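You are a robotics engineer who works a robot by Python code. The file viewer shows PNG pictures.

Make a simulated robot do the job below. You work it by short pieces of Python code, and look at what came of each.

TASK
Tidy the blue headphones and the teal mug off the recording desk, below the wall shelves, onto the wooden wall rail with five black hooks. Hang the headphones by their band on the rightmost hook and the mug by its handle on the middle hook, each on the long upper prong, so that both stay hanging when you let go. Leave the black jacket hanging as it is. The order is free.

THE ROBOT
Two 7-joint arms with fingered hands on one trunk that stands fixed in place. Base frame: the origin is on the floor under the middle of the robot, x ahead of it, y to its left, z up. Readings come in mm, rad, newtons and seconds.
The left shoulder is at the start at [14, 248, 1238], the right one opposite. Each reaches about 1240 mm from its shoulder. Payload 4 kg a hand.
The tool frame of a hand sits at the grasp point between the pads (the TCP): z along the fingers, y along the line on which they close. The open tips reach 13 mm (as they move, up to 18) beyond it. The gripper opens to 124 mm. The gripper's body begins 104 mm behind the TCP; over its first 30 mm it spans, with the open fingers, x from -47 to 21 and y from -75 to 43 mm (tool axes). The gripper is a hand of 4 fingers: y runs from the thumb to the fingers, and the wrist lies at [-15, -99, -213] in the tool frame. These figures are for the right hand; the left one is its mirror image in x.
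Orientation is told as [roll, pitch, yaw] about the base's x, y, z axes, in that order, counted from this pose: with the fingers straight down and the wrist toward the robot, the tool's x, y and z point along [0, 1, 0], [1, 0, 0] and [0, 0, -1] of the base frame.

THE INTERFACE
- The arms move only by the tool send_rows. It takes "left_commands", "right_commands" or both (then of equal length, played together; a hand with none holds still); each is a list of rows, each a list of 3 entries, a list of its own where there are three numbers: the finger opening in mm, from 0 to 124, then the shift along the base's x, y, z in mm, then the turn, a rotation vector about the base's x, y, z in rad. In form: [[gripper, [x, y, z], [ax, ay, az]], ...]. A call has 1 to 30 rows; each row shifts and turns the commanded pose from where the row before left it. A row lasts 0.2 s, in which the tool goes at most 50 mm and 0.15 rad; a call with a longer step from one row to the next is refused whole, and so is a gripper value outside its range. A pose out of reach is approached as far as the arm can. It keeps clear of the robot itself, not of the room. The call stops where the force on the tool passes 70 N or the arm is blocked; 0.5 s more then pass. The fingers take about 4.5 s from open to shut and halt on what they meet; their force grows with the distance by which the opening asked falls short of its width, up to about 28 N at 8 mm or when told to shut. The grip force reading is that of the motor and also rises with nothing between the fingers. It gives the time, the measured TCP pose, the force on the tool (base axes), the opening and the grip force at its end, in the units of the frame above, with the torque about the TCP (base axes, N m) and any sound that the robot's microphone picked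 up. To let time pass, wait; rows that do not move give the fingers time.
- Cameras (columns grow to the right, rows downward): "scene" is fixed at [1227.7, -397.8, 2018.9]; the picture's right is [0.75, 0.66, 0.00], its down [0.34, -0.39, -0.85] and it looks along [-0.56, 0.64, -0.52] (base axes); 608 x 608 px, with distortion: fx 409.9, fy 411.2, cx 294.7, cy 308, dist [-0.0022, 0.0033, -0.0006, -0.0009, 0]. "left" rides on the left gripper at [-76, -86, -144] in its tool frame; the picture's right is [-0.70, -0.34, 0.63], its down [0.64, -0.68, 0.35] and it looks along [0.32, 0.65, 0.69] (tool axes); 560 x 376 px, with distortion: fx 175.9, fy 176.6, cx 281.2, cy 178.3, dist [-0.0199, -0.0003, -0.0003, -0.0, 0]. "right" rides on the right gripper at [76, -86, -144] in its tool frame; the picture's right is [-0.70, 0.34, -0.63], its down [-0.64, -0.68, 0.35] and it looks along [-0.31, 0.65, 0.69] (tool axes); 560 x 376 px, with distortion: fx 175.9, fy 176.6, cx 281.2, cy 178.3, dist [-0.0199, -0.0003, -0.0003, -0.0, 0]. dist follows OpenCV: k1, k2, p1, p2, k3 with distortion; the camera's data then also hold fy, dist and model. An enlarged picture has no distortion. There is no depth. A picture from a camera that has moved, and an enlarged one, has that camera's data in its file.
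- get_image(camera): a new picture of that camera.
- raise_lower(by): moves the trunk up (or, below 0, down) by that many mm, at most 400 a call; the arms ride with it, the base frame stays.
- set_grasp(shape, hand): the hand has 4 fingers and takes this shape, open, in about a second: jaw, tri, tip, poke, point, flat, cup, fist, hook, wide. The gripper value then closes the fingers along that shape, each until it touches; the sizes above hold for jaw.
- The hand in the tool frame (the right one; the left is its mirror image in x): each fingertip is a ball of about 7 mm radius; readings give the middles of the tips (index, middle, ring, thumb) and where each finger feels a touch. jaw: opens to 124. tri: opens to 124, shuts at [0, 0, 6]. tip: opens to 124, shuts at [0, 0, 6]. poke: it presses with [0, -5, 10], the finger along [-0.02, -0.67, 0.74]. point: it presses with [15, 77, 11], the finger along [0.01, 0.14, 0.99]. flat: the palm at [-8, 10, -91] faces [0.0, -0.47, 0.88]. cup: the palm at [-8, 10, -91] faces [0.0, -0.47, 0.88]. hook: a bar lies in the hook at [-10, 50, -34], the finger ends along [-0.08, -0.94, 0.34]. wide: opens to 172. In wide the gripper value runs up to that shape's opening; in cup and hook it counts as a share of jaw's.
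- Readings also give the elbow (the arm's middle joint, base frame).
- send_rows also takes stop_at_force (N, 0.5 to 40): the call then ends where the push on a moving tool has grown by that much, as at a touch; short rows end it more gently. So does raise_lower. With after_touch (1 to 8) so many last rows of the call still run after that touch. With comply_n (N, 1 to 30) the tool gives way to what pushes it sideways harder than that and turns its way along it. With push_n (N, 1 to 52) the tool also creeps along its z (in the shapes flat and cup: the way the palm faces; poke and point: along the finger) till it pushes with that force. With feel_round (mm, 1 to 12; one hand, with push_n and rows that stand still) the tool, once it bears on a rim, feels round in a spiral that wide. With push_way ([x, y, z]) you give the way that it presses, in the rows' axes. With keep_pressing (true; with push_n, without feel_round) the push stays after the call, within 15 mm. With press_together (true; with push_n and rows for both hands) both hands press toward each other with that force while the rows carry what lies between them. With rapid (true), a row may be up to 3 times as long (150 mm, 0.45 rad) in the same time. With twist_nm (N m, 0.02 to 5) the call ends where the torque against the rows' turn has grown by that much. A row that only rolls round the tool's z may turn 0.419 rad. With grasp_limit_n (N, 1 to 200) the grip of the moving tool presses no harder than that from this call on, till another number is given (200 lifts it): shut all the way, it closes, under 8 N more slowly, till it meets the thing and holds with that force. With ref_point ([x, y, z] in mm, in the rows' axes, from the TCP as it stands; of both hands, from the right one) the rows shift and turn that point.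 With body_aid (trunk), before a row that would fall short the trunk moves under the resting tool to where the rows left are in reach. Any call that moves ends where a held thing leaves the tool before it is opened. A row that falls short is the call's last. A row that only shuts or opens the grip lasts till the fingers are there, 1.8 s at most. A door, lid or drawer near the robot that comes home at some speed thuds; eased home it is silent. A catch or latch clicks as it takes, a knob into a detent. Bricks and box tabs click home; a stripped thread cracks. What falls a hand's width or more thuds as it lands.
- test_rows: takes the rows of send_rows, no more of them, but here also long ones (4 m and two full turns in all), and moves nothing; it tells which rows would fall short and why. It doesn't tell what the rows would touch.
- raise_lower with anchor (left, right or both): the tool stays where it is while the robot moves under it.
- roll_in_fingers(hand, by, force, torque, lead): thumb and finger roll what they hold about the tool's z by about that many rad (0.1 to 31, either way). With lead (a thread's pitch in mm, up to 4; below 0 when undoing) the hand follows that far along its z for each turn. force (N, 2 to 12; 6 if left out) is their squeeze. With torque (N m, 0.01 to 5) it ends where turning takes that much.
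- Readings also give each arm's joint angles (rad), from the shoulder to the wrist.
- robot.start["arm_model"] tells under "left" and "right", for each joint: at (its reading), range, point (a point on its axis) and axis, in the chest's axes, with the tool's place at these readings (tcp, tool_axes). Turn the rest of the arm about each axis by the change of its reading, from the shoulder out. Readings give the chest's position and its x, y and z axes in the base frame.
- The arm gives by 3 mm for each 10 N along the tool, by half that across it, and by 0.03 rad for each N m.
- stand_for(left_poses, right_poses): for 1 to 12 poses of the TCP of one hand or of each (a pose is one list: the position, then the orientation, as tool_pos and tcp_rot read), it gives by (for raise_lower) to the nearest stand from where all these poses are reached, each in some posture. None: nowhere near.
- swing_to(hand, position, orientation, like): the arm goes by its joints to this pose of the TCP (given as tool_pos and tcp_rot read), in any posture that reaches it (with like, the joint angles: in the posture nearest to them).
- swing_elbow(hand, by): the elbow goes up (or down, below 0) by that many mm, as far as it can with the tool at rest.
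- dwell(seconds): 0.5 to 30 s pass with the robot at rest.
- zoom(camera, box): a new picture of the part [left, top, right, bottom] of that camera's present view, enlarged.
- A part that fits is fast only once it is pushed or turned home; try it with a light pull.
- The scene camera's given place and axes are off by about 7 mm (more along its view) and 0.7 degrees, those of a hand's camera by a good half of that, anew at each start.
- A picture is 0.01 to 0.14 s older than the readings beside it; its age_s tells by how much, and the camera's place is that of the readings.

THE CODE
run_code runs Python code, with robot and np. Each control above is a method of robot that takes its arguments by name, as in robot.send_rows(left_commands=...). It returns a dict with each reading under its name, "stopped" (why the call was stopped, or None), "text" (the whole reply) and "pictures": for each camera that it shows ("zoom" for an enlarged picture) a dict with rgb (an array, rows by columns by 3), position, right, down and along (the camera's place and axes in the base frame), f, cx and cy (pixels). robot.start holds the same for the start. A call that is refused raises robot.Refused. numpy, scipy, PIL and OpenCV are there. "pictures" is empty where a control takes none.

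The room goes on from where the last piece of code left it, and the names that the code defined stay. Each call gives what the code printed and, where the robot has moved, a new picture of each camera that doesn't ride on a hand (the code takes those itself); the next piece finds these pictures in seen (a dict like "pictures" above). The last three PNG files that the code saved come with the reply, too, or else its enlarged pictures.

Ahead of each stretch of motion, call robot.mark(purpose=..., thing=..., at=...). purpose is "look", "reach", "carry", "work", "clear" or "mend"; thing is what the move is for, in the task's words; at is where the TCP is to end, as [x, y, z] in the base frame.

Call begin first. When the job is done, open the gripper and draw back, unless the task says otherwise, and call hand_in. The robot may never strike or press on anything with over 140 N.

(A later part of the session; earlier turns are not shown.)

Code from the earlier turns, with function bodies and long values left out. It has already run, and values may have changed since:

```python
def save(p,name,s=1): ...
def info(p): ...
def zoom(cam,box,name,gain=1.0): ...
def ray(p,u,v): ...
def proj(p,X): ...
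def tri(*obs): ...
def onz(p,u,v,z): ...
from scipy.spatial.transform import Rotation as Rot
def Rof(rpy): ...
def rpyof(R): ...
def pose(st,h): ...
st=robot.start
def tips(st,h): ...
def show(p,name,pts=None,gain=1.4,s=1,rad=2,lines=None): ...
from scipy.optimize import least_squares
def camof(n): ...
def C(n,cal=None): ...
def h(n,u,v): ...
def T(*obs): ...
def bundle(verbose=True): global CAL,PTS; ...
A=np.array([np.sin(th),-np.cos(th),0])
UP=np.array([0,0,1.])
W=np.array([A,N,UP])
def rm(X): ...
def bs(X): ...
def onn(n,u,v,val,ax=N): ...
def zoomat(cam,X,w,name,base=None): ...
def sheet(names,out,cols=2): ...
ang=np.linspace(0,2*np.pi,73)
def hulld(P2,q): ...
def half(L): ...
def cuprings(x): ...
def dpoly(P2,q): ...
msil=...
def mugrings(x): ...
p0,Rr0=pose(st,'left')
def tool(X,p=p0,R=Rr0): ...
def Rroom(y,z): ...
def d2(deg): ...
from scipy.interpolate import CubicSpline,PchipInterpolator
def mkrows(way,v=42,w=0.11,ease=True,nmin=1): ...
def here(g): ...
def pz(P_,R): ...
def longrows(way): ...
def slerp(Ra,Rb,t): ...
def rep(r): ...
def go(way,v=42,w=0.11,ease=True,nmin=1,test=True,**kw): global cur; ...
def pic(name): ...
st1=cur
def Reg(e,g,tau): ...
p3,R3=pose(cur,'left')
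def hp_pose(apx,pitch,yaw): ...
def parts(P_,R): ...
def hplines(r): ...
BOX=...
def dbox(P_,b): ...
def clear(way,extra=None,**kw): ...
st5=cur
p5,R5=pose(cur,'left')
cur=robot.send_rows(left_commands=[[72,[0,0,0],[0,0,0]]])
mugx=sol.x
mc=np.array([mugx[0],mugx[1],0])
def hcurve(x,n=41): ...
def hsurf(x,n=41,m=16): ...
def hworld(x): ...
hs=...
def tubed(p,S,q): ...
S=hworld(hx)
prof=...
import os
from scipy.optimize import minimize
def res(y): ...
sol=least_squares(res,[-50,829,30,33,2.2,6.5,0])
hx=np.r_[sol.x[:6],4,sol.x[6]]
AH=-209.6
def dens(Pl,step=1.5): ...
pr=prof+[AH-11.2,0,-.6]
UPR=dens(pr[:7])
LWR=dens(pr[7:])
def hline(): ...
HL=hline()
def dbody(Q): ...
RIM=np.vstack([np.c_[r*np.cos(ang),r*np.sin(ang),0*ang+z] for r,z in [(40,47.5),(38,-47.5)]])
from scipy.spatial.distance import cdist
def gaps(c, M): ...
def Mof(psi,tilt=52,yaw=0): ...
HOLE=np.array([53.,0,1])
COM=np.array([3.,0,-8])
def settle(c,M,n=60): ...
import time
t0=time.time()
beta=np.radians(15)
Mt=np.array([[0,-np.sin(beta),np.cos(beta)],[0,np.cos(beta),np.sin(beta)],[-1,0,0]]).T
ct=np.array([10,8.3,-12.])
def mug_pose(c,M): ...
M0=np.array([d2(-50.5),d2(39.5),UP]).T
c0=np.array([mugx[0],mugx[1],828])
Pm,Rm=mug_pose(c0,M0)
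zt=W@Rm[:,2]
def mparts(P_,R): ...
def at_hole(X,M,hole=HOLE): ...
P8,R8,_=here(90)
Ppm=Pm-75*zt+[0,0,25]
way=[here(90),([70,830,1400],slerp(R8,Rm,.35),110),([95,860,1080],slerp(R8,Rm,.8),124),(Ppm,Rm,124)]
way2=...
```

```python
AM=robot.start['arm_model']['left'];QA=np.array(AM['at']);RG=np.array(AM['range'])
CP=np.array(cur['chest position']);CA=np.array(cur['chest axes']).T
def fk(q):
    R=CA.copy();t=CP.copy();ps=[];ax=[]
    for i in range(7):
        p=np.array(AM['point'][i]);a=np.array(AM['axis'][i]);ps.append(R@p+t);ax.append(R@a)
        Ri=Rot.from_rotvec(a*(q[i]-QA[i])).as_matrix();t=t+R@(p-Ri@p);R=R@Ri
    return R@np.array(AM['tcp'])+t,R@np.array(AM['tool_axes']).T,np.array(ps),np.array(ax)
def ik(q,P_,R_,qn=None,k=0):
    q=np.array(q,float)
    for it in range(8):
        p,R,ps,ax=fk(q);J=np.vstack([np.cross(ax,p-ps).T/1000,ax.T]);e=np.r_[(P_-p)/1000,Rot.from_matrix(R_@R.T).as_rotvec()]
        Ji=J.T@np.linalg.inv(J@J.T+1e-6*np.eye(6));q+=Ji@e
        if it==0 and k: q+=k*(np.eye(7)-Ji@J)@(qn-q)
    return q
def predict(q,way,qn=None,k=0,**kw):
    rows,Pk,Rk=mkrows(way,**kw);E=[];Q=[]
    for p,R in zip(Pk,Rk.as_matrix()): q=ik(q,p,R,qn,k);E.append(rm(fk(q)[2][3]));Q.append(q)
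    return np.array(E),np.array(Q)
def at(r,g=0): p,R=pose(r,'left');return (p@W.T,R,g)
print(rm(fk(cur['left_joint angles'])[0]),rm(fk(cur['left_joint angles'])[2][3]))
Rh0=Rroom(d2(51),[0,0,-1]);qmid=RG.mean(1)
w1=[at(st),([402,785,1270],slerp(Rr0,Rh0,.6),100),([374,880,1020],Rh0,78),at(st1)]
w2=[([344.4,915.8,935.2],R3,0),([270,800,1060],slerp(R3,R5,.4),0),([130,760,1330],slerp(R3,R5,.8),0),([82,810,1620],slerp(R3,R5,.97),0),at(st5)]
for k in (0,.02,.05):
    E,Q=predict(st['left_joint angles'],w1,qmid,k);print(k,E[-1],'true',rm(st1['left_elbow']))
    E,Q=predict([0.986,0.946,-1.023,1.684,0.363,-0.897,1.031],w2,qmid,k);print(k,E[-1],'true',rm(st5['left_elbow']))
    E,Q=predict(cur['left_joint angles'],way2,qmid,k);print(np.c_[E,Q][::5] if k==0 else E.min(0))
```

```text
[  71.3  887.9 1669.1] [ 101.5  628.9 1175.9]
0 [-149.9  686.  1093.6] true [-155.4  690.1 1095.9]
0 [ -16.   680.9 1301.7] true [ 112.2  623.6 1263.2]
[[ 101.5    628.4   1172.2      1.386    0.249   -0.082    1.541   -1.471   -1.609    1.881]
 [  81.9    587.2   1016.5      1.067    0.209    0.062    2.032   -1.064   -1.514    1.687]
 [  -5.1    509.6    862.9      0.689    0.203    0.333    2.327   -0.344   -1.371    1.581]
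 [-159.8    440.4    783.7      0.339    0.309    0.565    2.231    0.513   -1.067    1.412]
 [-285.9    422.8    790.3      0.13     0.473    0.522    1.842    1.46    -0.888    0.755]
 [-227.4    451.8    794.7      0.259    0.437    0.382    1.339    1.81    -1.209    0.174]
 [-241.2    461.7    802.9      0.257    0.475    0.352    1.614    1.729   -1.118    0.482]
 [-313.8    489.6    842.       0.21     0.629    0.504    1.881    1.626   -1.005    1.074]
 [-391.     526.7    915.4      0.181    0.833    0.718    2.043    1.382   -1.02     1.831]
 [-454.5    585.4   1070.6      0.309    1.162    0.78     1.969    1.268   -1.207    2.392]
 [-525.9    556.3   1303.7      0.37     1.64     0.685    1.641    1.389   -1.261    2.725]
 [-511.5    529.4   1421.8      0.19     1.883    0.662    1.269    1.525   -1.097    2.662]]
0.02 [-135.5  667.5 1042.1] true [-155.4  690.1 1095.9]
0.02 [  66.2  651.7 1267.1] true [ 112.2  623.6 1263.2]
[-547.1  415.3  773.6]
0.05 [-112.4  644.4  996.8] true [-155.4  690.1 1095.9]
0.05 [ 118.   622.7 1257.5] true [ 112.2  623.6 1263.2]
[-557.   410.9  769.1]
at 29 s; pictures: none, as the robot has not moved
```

```python
way=[here(90),([25,890,1400],slerp(R8,Rm,.36),110),([75,890,1080],slerp(R8,Rm,.8),124),(Ppm,Rm,124)]
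E,Q=predict(cur['left_joint angles'],way,qmid,.05);print(np.c_[E,Q][::4]);print(min(dbox(E,BOX[k]).min() for k in BOX))
if clear(way)>25:
    robot.mark(purpose='reach',thing='teal mug',at=bs(Pm).tolist())
    go(way,v=42,w=.115)
def muglines(c,M):
    S=hsurf(hx)-[0,0,828]
    return [bs(c+x@M.T) for x in [RIM[:73],RIM[73:],S[:,0],S[:,8]]]
pic('l_9');show(C('l_9'),'l_9',None,1.6,s=2,lines=muglines(c0,M0))
zoomat('scene',bs([140,860,850]),110,'s_9');show(C('s_9'),'s_9',tips(cur,'left'),1.7,s=2,lines=muglines(c0,M0))
```

```text
[[ 100.2    629.2   1172.4      1.386    0.252   -0.086    1.541   -1.468   -1.612    1.881]
 [  71.9    613.9   1059.6      1.153    0.26     0.064    1.886   -1.132   -1.496    1.743]
 [  39.5    558.2    937.       0.885    0.208    0.337    2.169   -0.583   -1.349    1.55 ]
 [ -16.2    496.7    847.8      0.653    0.184    0.595    2.232    0.071   -1.239    1.351]
 [-107.5    450.2    793.1      0.436    0.24     0.714    2.098    0.718   -1.134    1.122]
 [-188.7    428.9    778.1      0.285    0.327    0.675    1.807    1.318   -1.111    0.717]
 [-192.9    438.9    783.8      0.291    0.355    0.558    1.441    1.636   -1.287    0.299]]
161.03182915187915
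26 {'desk': (38, 26, 6), 'kb': (106, 26, 9), 'sh1': (125, 8, 9), 'sh2': (87, 1, 9), 'books': (114, 0, 9), 'wall': (113, 26, 4), 'rail': (176, 0, 9), 'jacket': (142, 20, 0), 'rack': (552, 26, 7)}
25 rows
stopped None t 35.0 tcp [136.  874.  865.8] y [ 0.578  0.816 -0.007] z [ 0.816 -0.578 -0.001]
 F [0.8 0.2 0.2] Tq [0.    0.014 0.   ] w 116.6 gf 0.0 elbow [-204.8  451.4  789.2] q [0.29, 0.391, 0.485, 1.36, 1.714, -1.302, 0.223]
at 36 s; pictures: scene, l_9.png, s_9.png
```

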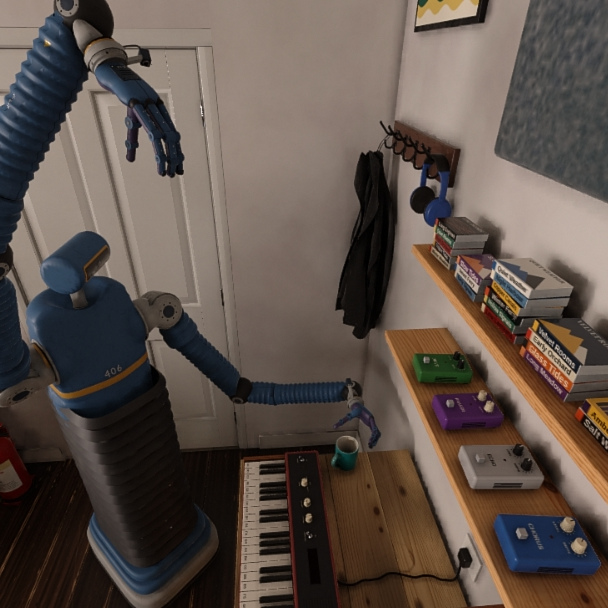

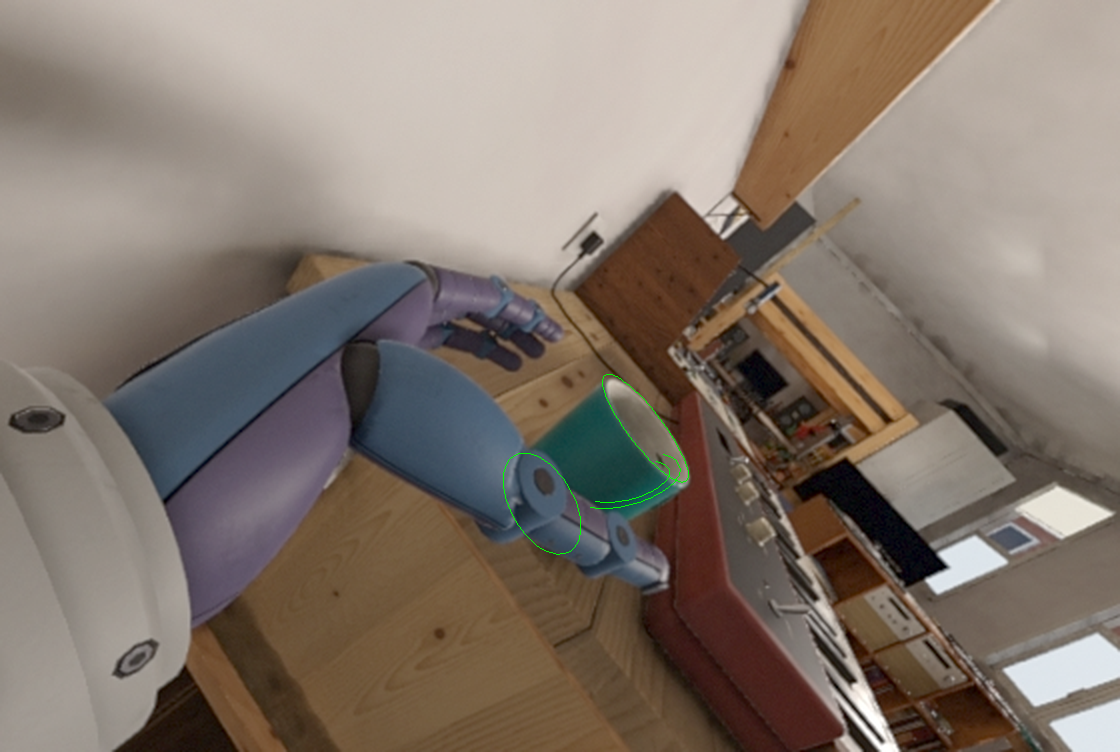

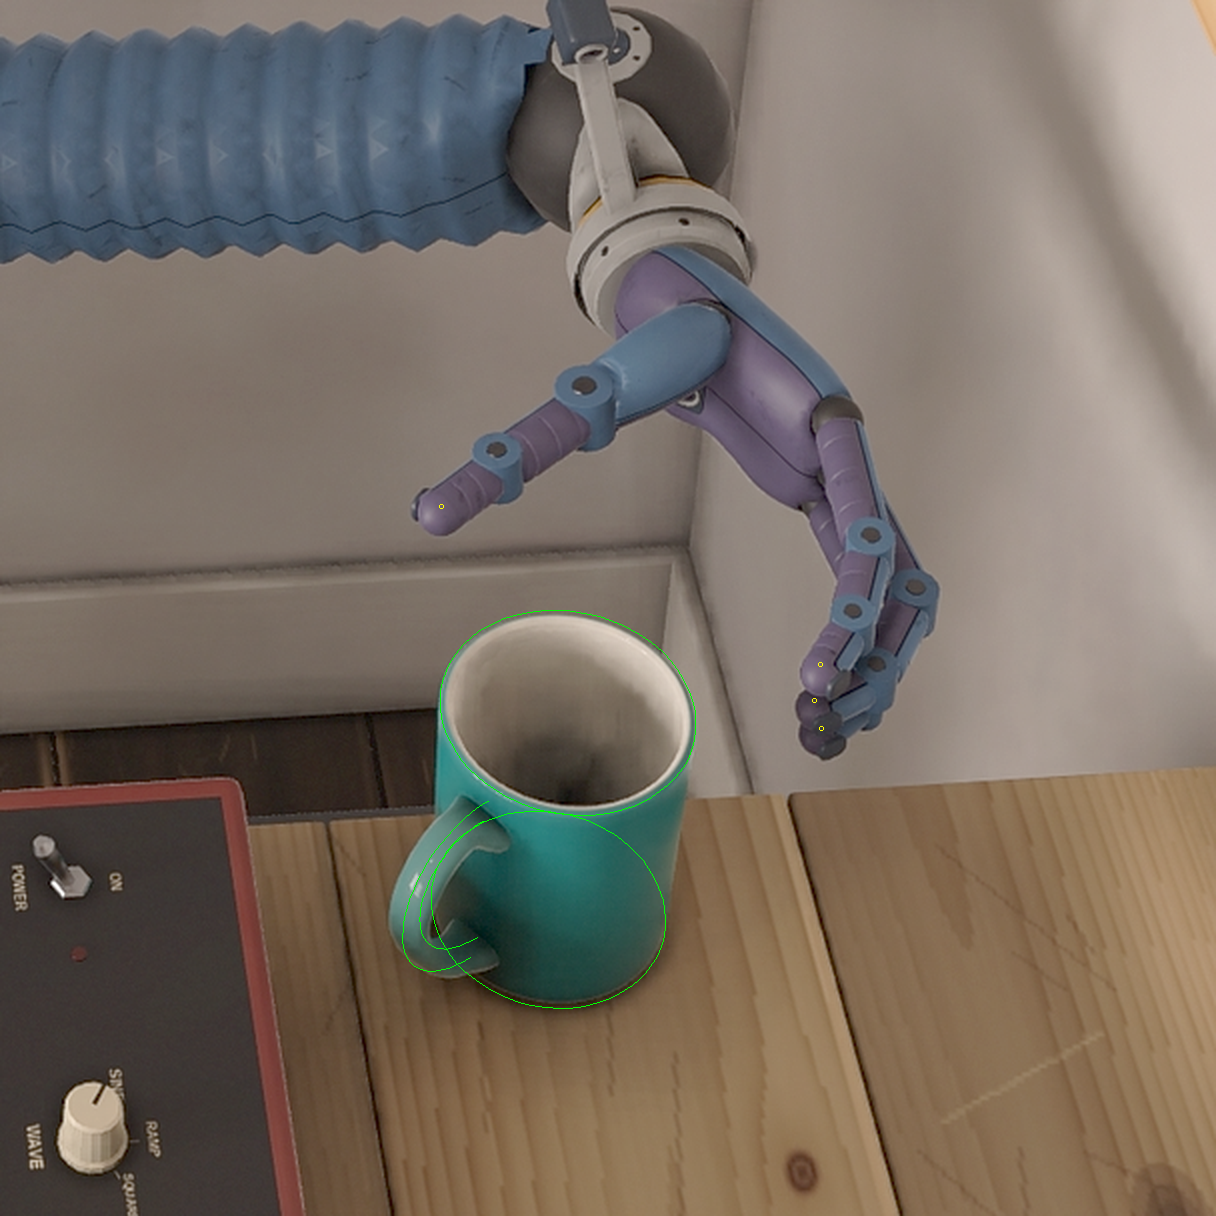

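```python
st9=cur
go([here(117),(Pm,Rm,117)],v=20)
err=here(0)[0]-Pm;print(err)
if np.linalg.norm(cur['left_ft_force'])<2 and np.linalg.norm(err)<5:
    cur=robot.send_rows(left_commands=[[108,bs(-err*.7).tolist(),[0,0,0]],[0,[0,0,0],[0,0,0]],[0,[0,0,0],[0,0,0]]]);rep(cur);print(cur['left_fingertips'])
pic('l_10');show(C('l_10'),'l_10',None,1.6,s=2,lines=muglines(c0,M0))
zoomat('scene',bs([170,850,840]),100,'s_10');show(C('s_10'),'s_10',tips(cur,'left'),1.7,s=2,lines=muglines(c0,M0))
```

```text
7 rows
stopped None t 39.6 tcp [200.  827.1 836.5] y [0.581 0.814 0.003] z [ 0.814 -0.581  0.003]
 F [0.3 0.1 0.1] Tq [-0.    -0.014  0.   ] w 104.5 gf 0.2 elbow [-176.1  410.1  767.2] q [0.264, 0.298, 0.435, 1.414, 1.667, -1.232, 0.199]
[ 1.239 -1.87  -1.5  ]
stopped None t 42.6 tcp [198.  830.1 836.6] y [0.581 0.814 0.005] z [ 0.814 -0.581  0.003]
 F [-0.3 -0.4  0.9] Tq [ 0.028 -0.028  0.05 ] w 85.4 gf 28.4 elbow [-175.1  410.9  768.9] q [0.265, 0.3, 0.436, 1.412, 1.669, -1.232, 0.197]
  left_touch [[-7.8, 43.8, 4.1], [9.2, 43.7, 4.2], [26.5, 45.2, -0.9], [-1.8, -28.4, -19.4]]
[[-8.6, 48.3, 5.8], [9.1, 48.7, 5.8], [25.8, 49.7, -0.1], [0.3, -45.1, 7.0]]
at 43 s; pictures: scene, l_10.png, s_10.png
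```

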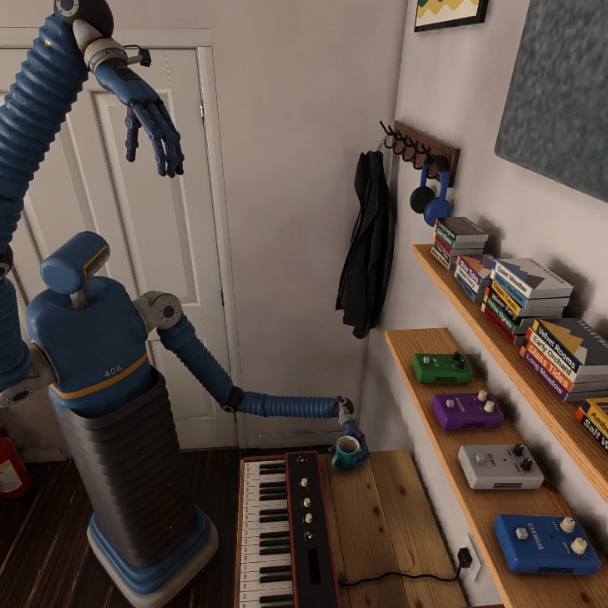

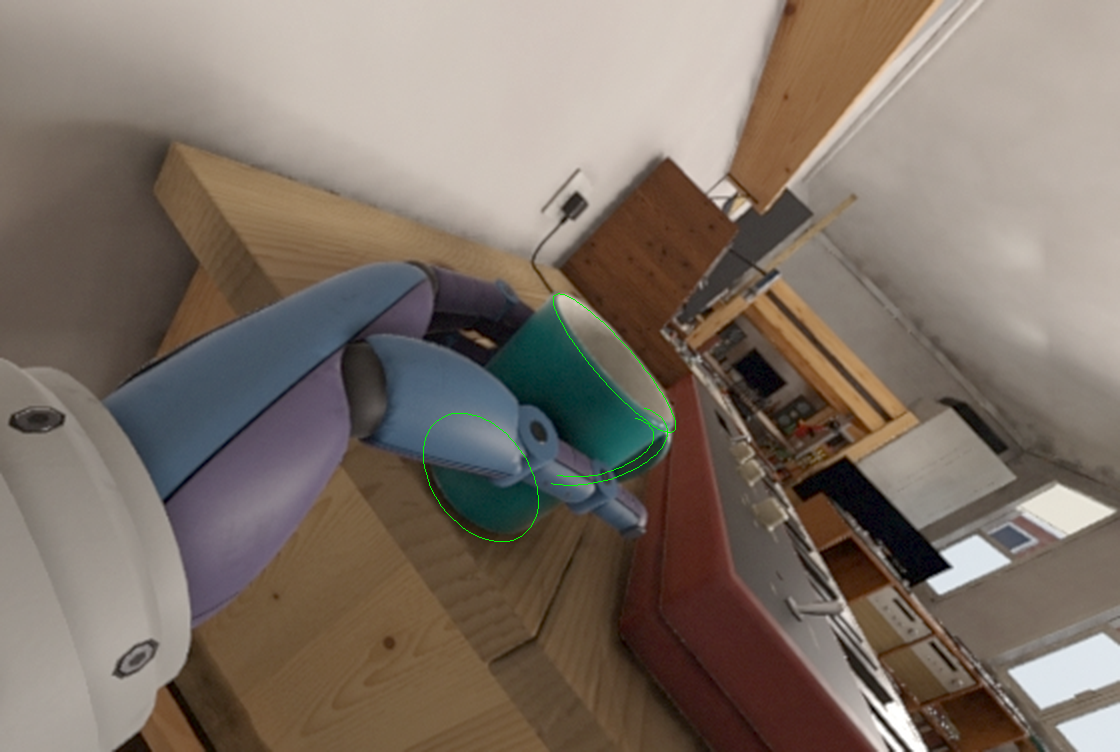

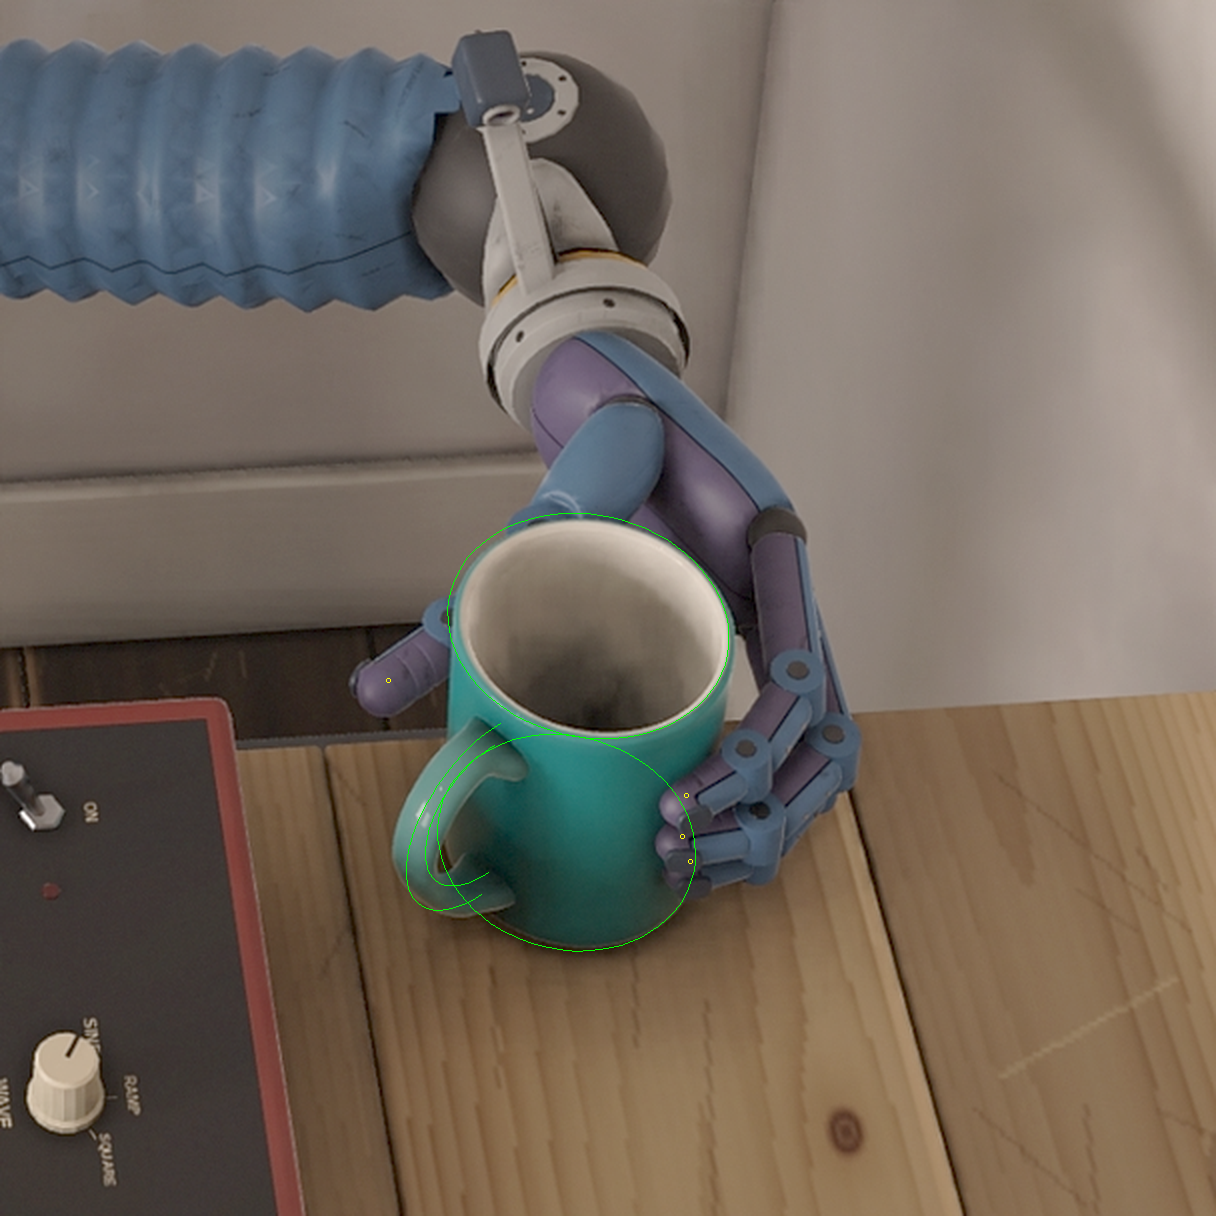

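```python
st10=cur
p10,R10=pose(cur,'left');ct=tool(bs(c0+[.5,.5,0]),p10,R10);Mt=R10.T@W.T@M0;print(ct)
q10=np.array(cur['left_joint angles'])
for psi in (45,60):
    Pe,Re=at_hole([AH,975,1850],Mof(psi,45))
    for name,mids in dict(a=[([100,820,1250],.3),([-60,880,1620],.7)],early=[([120,800,1250],.8),([-40,880,1640],1)],late=[([130,790,1300],.1),([40,850,1700],.4)],right=[([200,780,1300],.7),([80,850,1720],1)]).items():
        w_=[here(0),(Pm+[-5,0,110],Rm,0)]+[(p,slerp(Rm,Re,f),0) for p,f in mids]+[(Pe,Re,0)]
        for k in (0,.04):
            E,Q=predict(q10,w_,qmid,k);print(psi,name,k,E[:,0].min(),E[-1],Q[-1])
    q=Q[-1].copy()
    for i in range(9):
        p,R,ps,ax=fk(q);J=np.vstack([np.cross(ax,p-ps).T/1000,ax.T]);nv=np.linalg.svd(J)[2][-1]
        if rm(fk(q+.01*nv)[2][3])[0]<rm(ps[3])[0]: nv=-nv
        print('   ',rm(ps[3]),q);q=ik(q+.35*nv,bs(Pe),Re)
```

```text
[  8.6   8.5 -10.7]
45 a 0 -344.5 [-314.3  666.4 1373.8] [ 1.984  1.051 -0.305  1.26   0.724 -1.76   2.483]
45 a 0.04 -363.7 [-299.3  670.5 1374.7] [ 1.966  1.018 -0.241  1.26   0.672 -1.783  2.455]
45 early 0 -201.0 [-178.8  679.2 1405.2] [ 1.951  0.751  0.166  1.26   0.219 -1.908  2.184]
45 early 0.04 -223.7 [-116.7  664.2 1439.1] [ 2.002  0.601  0.36   1.26  -0.059 -1.922  2.007]
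45 late 0 -311.3 [-311.3  667.3 1373.9] [ 1.98   1.044 -0.292  1.26   0.714 -1.765  2.477]
45 late 0.04 -307.5 [-299.   670.6 1374.8] [ 1.966  1.018 -0.24   1.26   0.671 -1.783  2.454]
45 right 0 -193.2 [-149.5  674.2 1419.3] [ 1.97   0.682  0.255  1.26   0.093 -1.92   2.104]
45 right 0.04 -211.2 [ -90.9  652.2 1458.5] [ 2.037  0.533  0.449  1.26  -0.191 -1.912  1.923]
    [ -90.9  652.2 1458.5] [ 2.037  0.533  0.449  1.26  -0.191 -1.912  1.923]
    [ -52.1  623.4 1497.7] [ 2.112  0.418  0.609  1.26  -0.423 -1.868  1.778]
    [ -24.8  585.8 1541.3] [ 2.206  0.313  0.775  1.26  -0.648 -1.793  1.647]
    [ -11.4  541.1 1587.2] [ 2.316  0.221  0.95   1.26  -0.864 -1.689  1.535]
    [ -13.9  491.9 1632. ] [ 2.441  0.149  1.136  1.26  -1.069 -1.562  1.448]
    [ -11.4  541.1 1587.1] [ 2.316  0.221  0.95   1.26  -0.864 -1.689  1.535]
    [ -13.9  491.9 1632. ] [ 2.441  0.149  1.136  1.26  -1.069 -1.562  1.448]
    [ -11.4  541.1 1587.1] [ 2.316  0.221  0.95   1.26  -0.864 -1.689  1.535]
    [ -13.9  491.9 1632. ] [ 2.441  0.149  1.135  1.26  -1.069 -1.562  1.448]
60 a 0 -285.8 [-279.9  683.  1343.8] [ 1.836  0.996 -0.161  1.411  0.52  -1.75   2.716]
60 a 0.04 -277.9 [-248.5  688.6 1346.5] [ 1.823  0.929 -0.065  1.411  0.426 -1.783  2.65 ]
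60 early 0 -193.5 [ -70.   668.3 1410.4] [ 1.911  0.529  0.395  1.411 -0.176 -1.839  2.203]
60 early 0.04 -208.9 [ -17.2  637.1 1452.6] [ 1.992  0.39   0.557  1.411 -0.403 -1.791  2.036]
60 late 0 -290.9 [-290.9  680.4 1343.4] [ 1.844  1.019 -0.198  1.411  0.552 -1.737  2.738]
60 late 0.04 -292.8 [-270.5  685.  1344.4] [ 1.831  0.976 -0.131  1.411  0.492 -1.761  2.696]
60 right 0 -190.4 [ -44.7  655.7 1428.5] [ 1.945  0.465  0.468  1.411 -0.28  -1.822  2.126]
60 right 0.04 -200.9 [  -3.3  624.9 1467.5] [ 2.021  0.348  0.609  1.411 -0.473 -1.768  1.986]
    [  -3.3  624.9 1467.5] [ 2.021  0.348  0.609  1.411 -0.473 -1.768  1.986]
    [  29.4  581.5 1515.9] [ 2.123  0.229  0.773  1.411 -0.677 -1.677  1.845]
    [  45.8  530.7 1567.1] [ 2.244  0.127  0.949  1.411 -0.869 -1.559  1.725]
    [  43.9  475.7 1617.6] [ 2.38   0.048  1.135  1.411 -1.049 -1.42   1.627]
    [  45.8  530.7 1567.1] [ 2.244  0.127  0.949  1.411 -0.869 -1.559  1.725]
    [  43.9  475.7 1617.6] [ 2.38   0.048  1.135  1.411 -1.049 -1.42   1.627]
    [  45.8  530.7 1567.1] [ 2.244  0.127  0.949  1.411 -0.869 -1.559  1.725]
    [  43.9  475.7 1617.6] [ 2.38   0.048  1.135  1.411 -1.049 -1.42   1.627]
    [  45.8  530.7 1567.1] [ 2.244  0.127  0.949  1.411 -0.869 -1.559  1.725]
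at 43 s; pictures: none, as the robot has not moved
```

```python
Pfin,Rfin=at_hole([AH,1044,1783],Mof(45,37),np.array([61,0,17]))
robot.mark(purpose='carry',thing='teal mug',at=bs(Pfin).tolist())
P10=here(0)[0]
go([here(0),(P10+[-5,0,100],R10,0)],v=28);print(cur['left_fingertips'])
def mug_now(r=None):
    p,R=pose(r or cur,'left');return (p+R@ct)@W.T,W@R@Mt
pic('l_11');show(C('l_11'),'l_11',None,1.6,s=2,lines=muglines(*mug_now()))
zoomat('scene',bs(mug_now()[0]),90,'s_11');show(C('s_11'),'s_11',tips(cur,'left'),1.7,s=1,lines=muglines(*mug_now()))
```

```text
6 rows
stopped None t 44.3 tcp [195.3 829.9 937.2] y [0.581 0.814 0.002] z [ 0.814 -0.581  0.003]
 F [-0.2  0.1 -2.5] Tq [-0.035 -0.007  0.01 ] w 85.4 gf 28.0 elbow [-182.6  435.5  781.1] q [0.291, 0.344, 0.435, 1.566, 1.627, -1.227, 0.403]
  left_touch [[-7.9, 44.1, 3.9], [9.6, 43.7, 3.9], [25.9, 45.1, -0.6], [-1.7, -29.2, -18.1]]
[[-8.6, 48.3, 5.8], [9.1, 48.7, 5.8], [25.8, 49.7, -0.1], [0.3, -45.1, 7.0]]
at 44 s; pictures: scene, l_11.png, s_11.png
```

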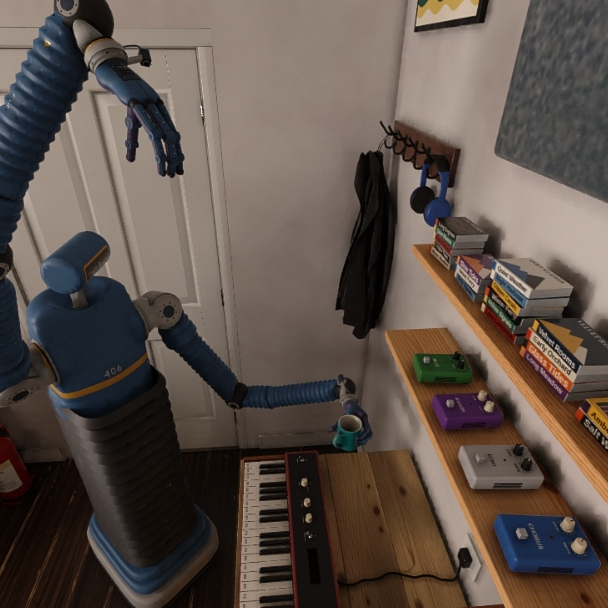

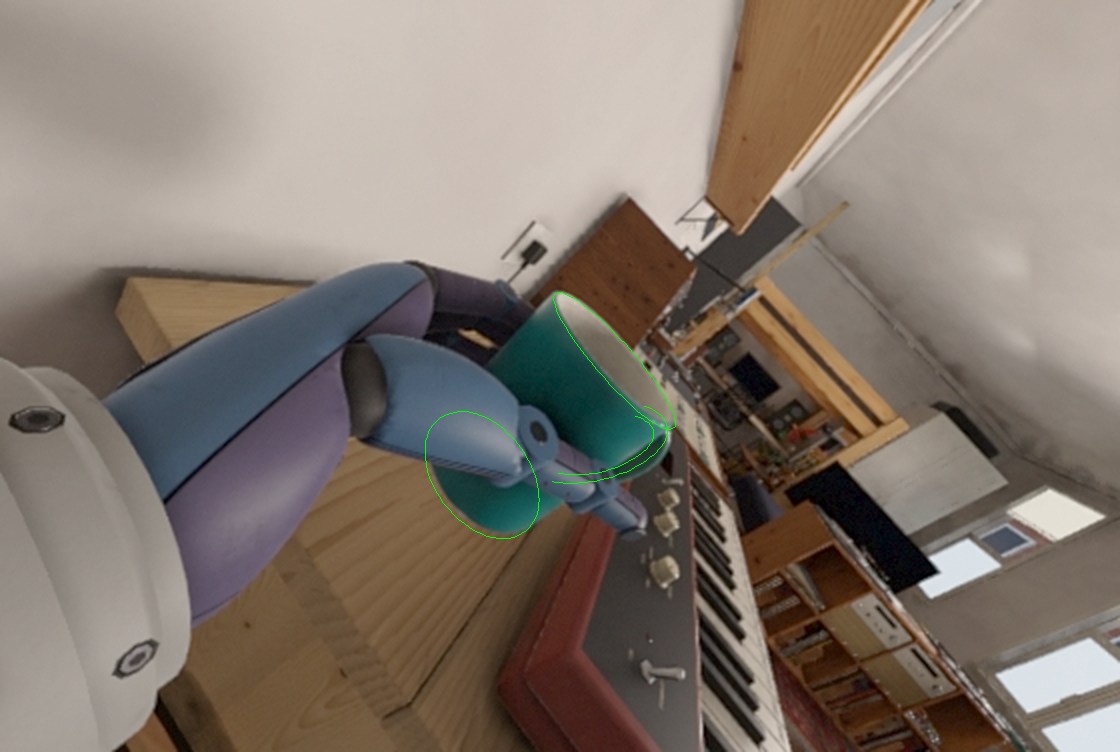

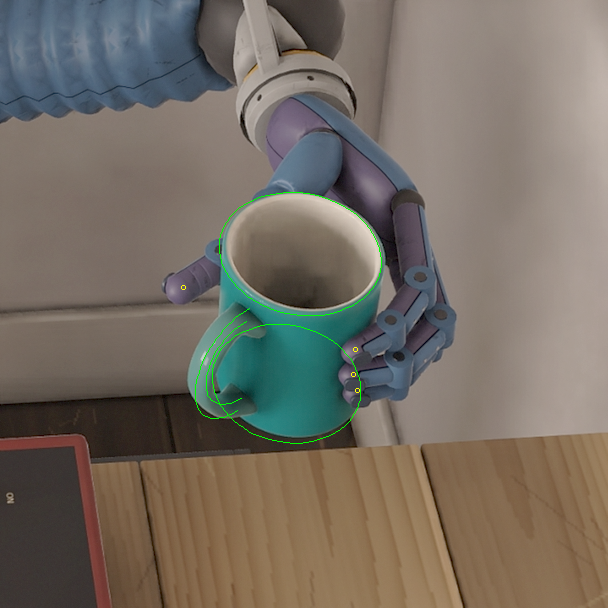

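```python
Pe,Re=at_hole([AH,985,1838],Mof(50,46))
MUGS=np.vstack([np.r_[ct+Mt@[0,0,20],48],np.r_[ct+Mt@[0,0,-20],48],np.r_[ct+Mt@[50,0,0],32]])
way=[here(0),([110,820,1250],slerp(R10,Re,.38),0),([-70,870,1640],slerp(R10,Re,.85),0),(Pe,Re,0)]
E,Q=predict(cur['left_joint angles'],way,qmid,.03);print(E.min(0),Q.max(0),Q.min(0))
if clear(way,MUGS)>20:
    go(way,v=44,w=.11);print(cur['left_fingertips'])
HK=[bs(UPR),bs(LWR)]
zoom('left',[200,110,440,271],'l_12');show(C('l_12'),'l_12',None,1.8,s=2,lines=muglines(*mug_now())+HK)
zoomat('scene',bs([AH-20,990,1810]),64,'s_12');show(C('s_12'),'s_12',tips(cur,'left'),1.8,s=2,lines=muglines(*mug_now())+HK)
pic('l_12f');show(C('l_12f'),'l_12f',None,1.8,s=2)
```

```text
[-251.9  430.5  779.7] [ 1.872  0.944  0.545  2.175  1.634 -0.995  2.642] [ 0.25   0.347 -0.041  1.314  0.478 -1.84   0.391]
27 {'desk': (81, 0, 11), 'kb': (56, 0, 12), 'sh1': (86, 10, 12), 'sh2': (167, 16, 12), 'books': (209, 16, 12), 'wall': (84, 27, 12), 'rail': (67, 27, 12), 'jacket': (15, 27, 4), 'rack': (474, 0, 12)}
at 44 s; pictures: l_12.png, s_12.png, l_12f.png
```

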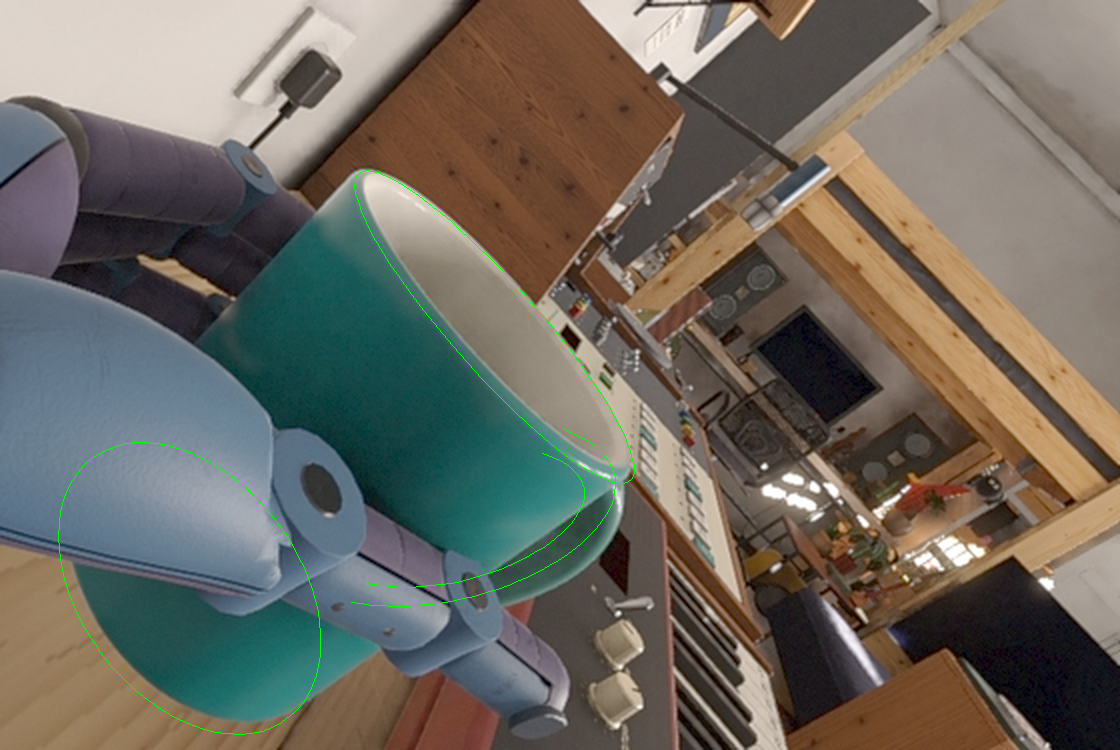

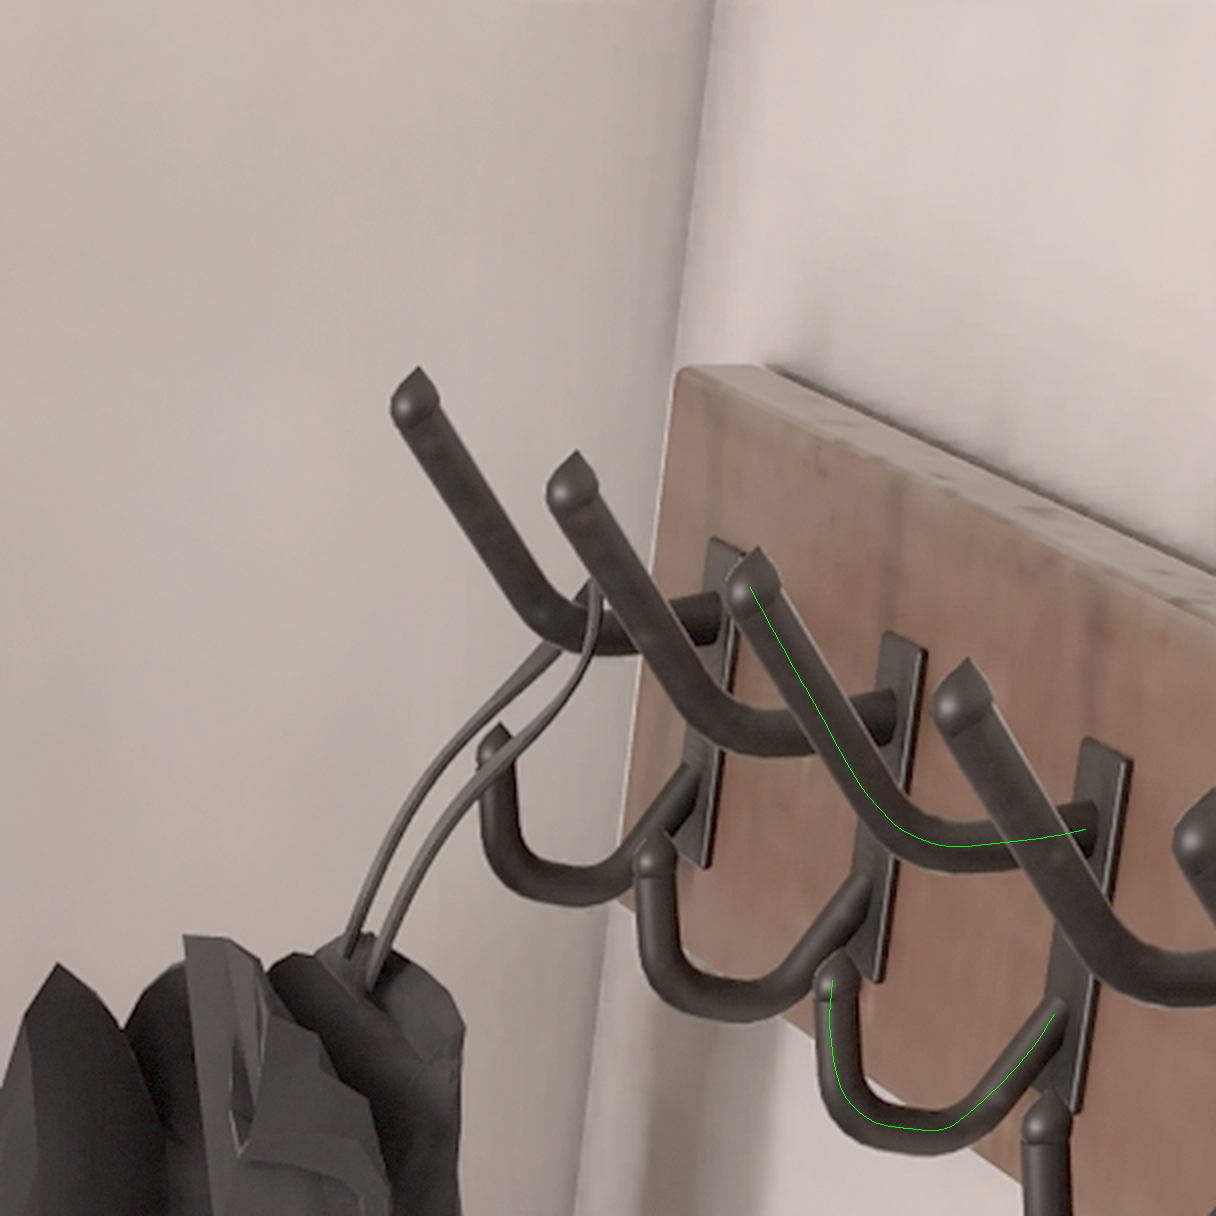

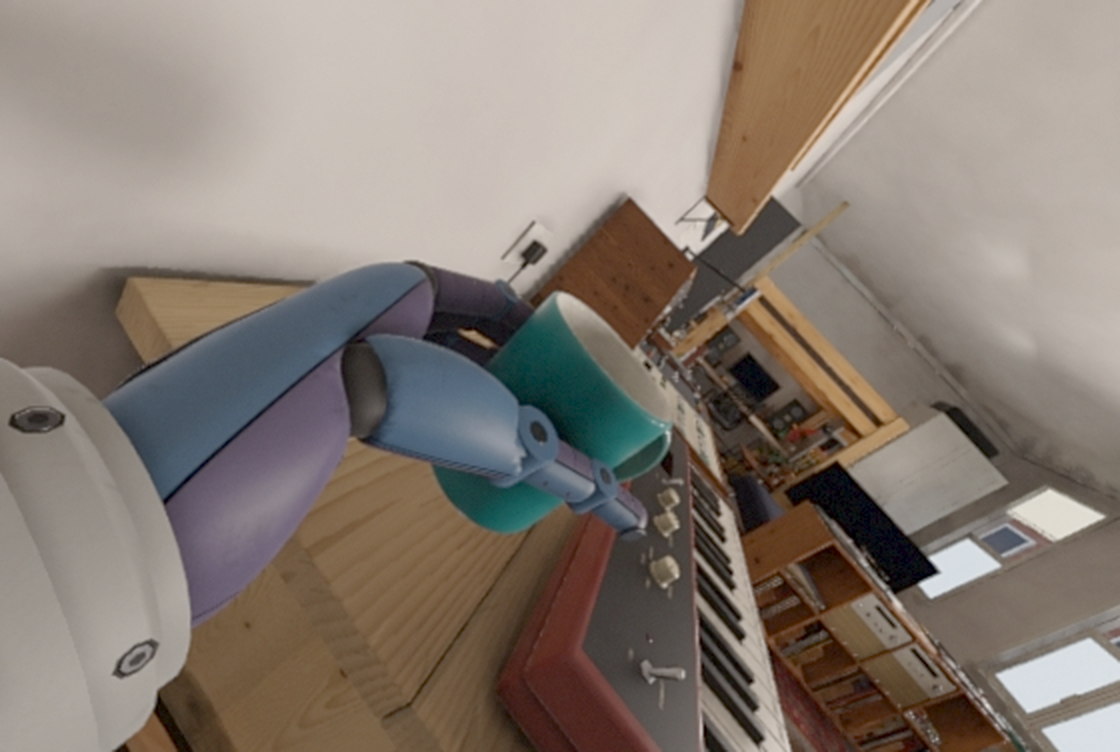

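```python
J_=[T(a,b) for a,b in [(h('l_5c',195,128),h('s_12',243,1155)),(h('l_5c',265,125),h('s_12',464,1028)),(h('l_5c',222,172),h('s_12',388,1190))]]
print([(rm(x),e) for x,e in J_])
BOX['jacket']=([-560,900,880],[max(rm(x)[0] for x,e in J_)+25,1100,1725])
if clear(way,MUGS)>20:
    go(way,v=44,w=.11);print(cur['left_fingertips'])
    zoom('left',[200,110,440,271],'l_13');show(C('l_13'),'l_13',None,1.8,s=2,lines=muglines(*mug_now())+HK)
    zoomat('scene',bs([AH-20,980,1815]),64,'s_13');show(C('s_13'),'s_13',tips(cur,'left'),1.8,s=2,lines=muglines(*mug_now())+HK)
    show(C('s_13'),'s_13raw',None,1.8,s=2)
```

```text
[(array([-365.5,  979.2, 1697.8]), [1.4, 1.4]), (array([-402.8, 1026. , 1716.8]), [6.9, 6.9]), (array([-371.2, 1010.3, 1688.9]), [0.5, 0.5])]
27 {'desk': (81, 0, 11), 'kb': (56, 0, 12), 'sh1': (86, 10, 12), 'sh2': (167, 16, 12), 'books': (209, 16, 12), 'wall': (84, 27, 12), 'rail': (67, 27, 12), 'jacket': (22, 27, 4), 'rack': (474, 0, 12)}
26 rows
stopped None t 50.8 tcp [-242.6  961.1 1822.2] y [-0.167  0.531 -0.831] z [0.622 0.711 0.329]
 F [-0.1  0.8 -2.5] Tq [ 0.042 -0.     0.   ] w 85.6 gf 27.7 elbow [-264.4  681.1 1364.3] q [1.883, 0.951, -0.089, 1.33, 0.529, -1.826, 2.487]
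  left_touch [[-8.0, 43.7, 4.2], [9.5, 43.9, 3.4], [25.5, 45.0, -1.2], [-2.0, -29.8, -16.9]]
[[-8.6, 48.3, 5.8], [9.1, 48.7, 5.8], [25.2, 48.6, 0.2], [0.3, -42.9, 9.3]]
at 51 s; pictures: scene, l_13.png, s_13.png, s_13raw.png
```

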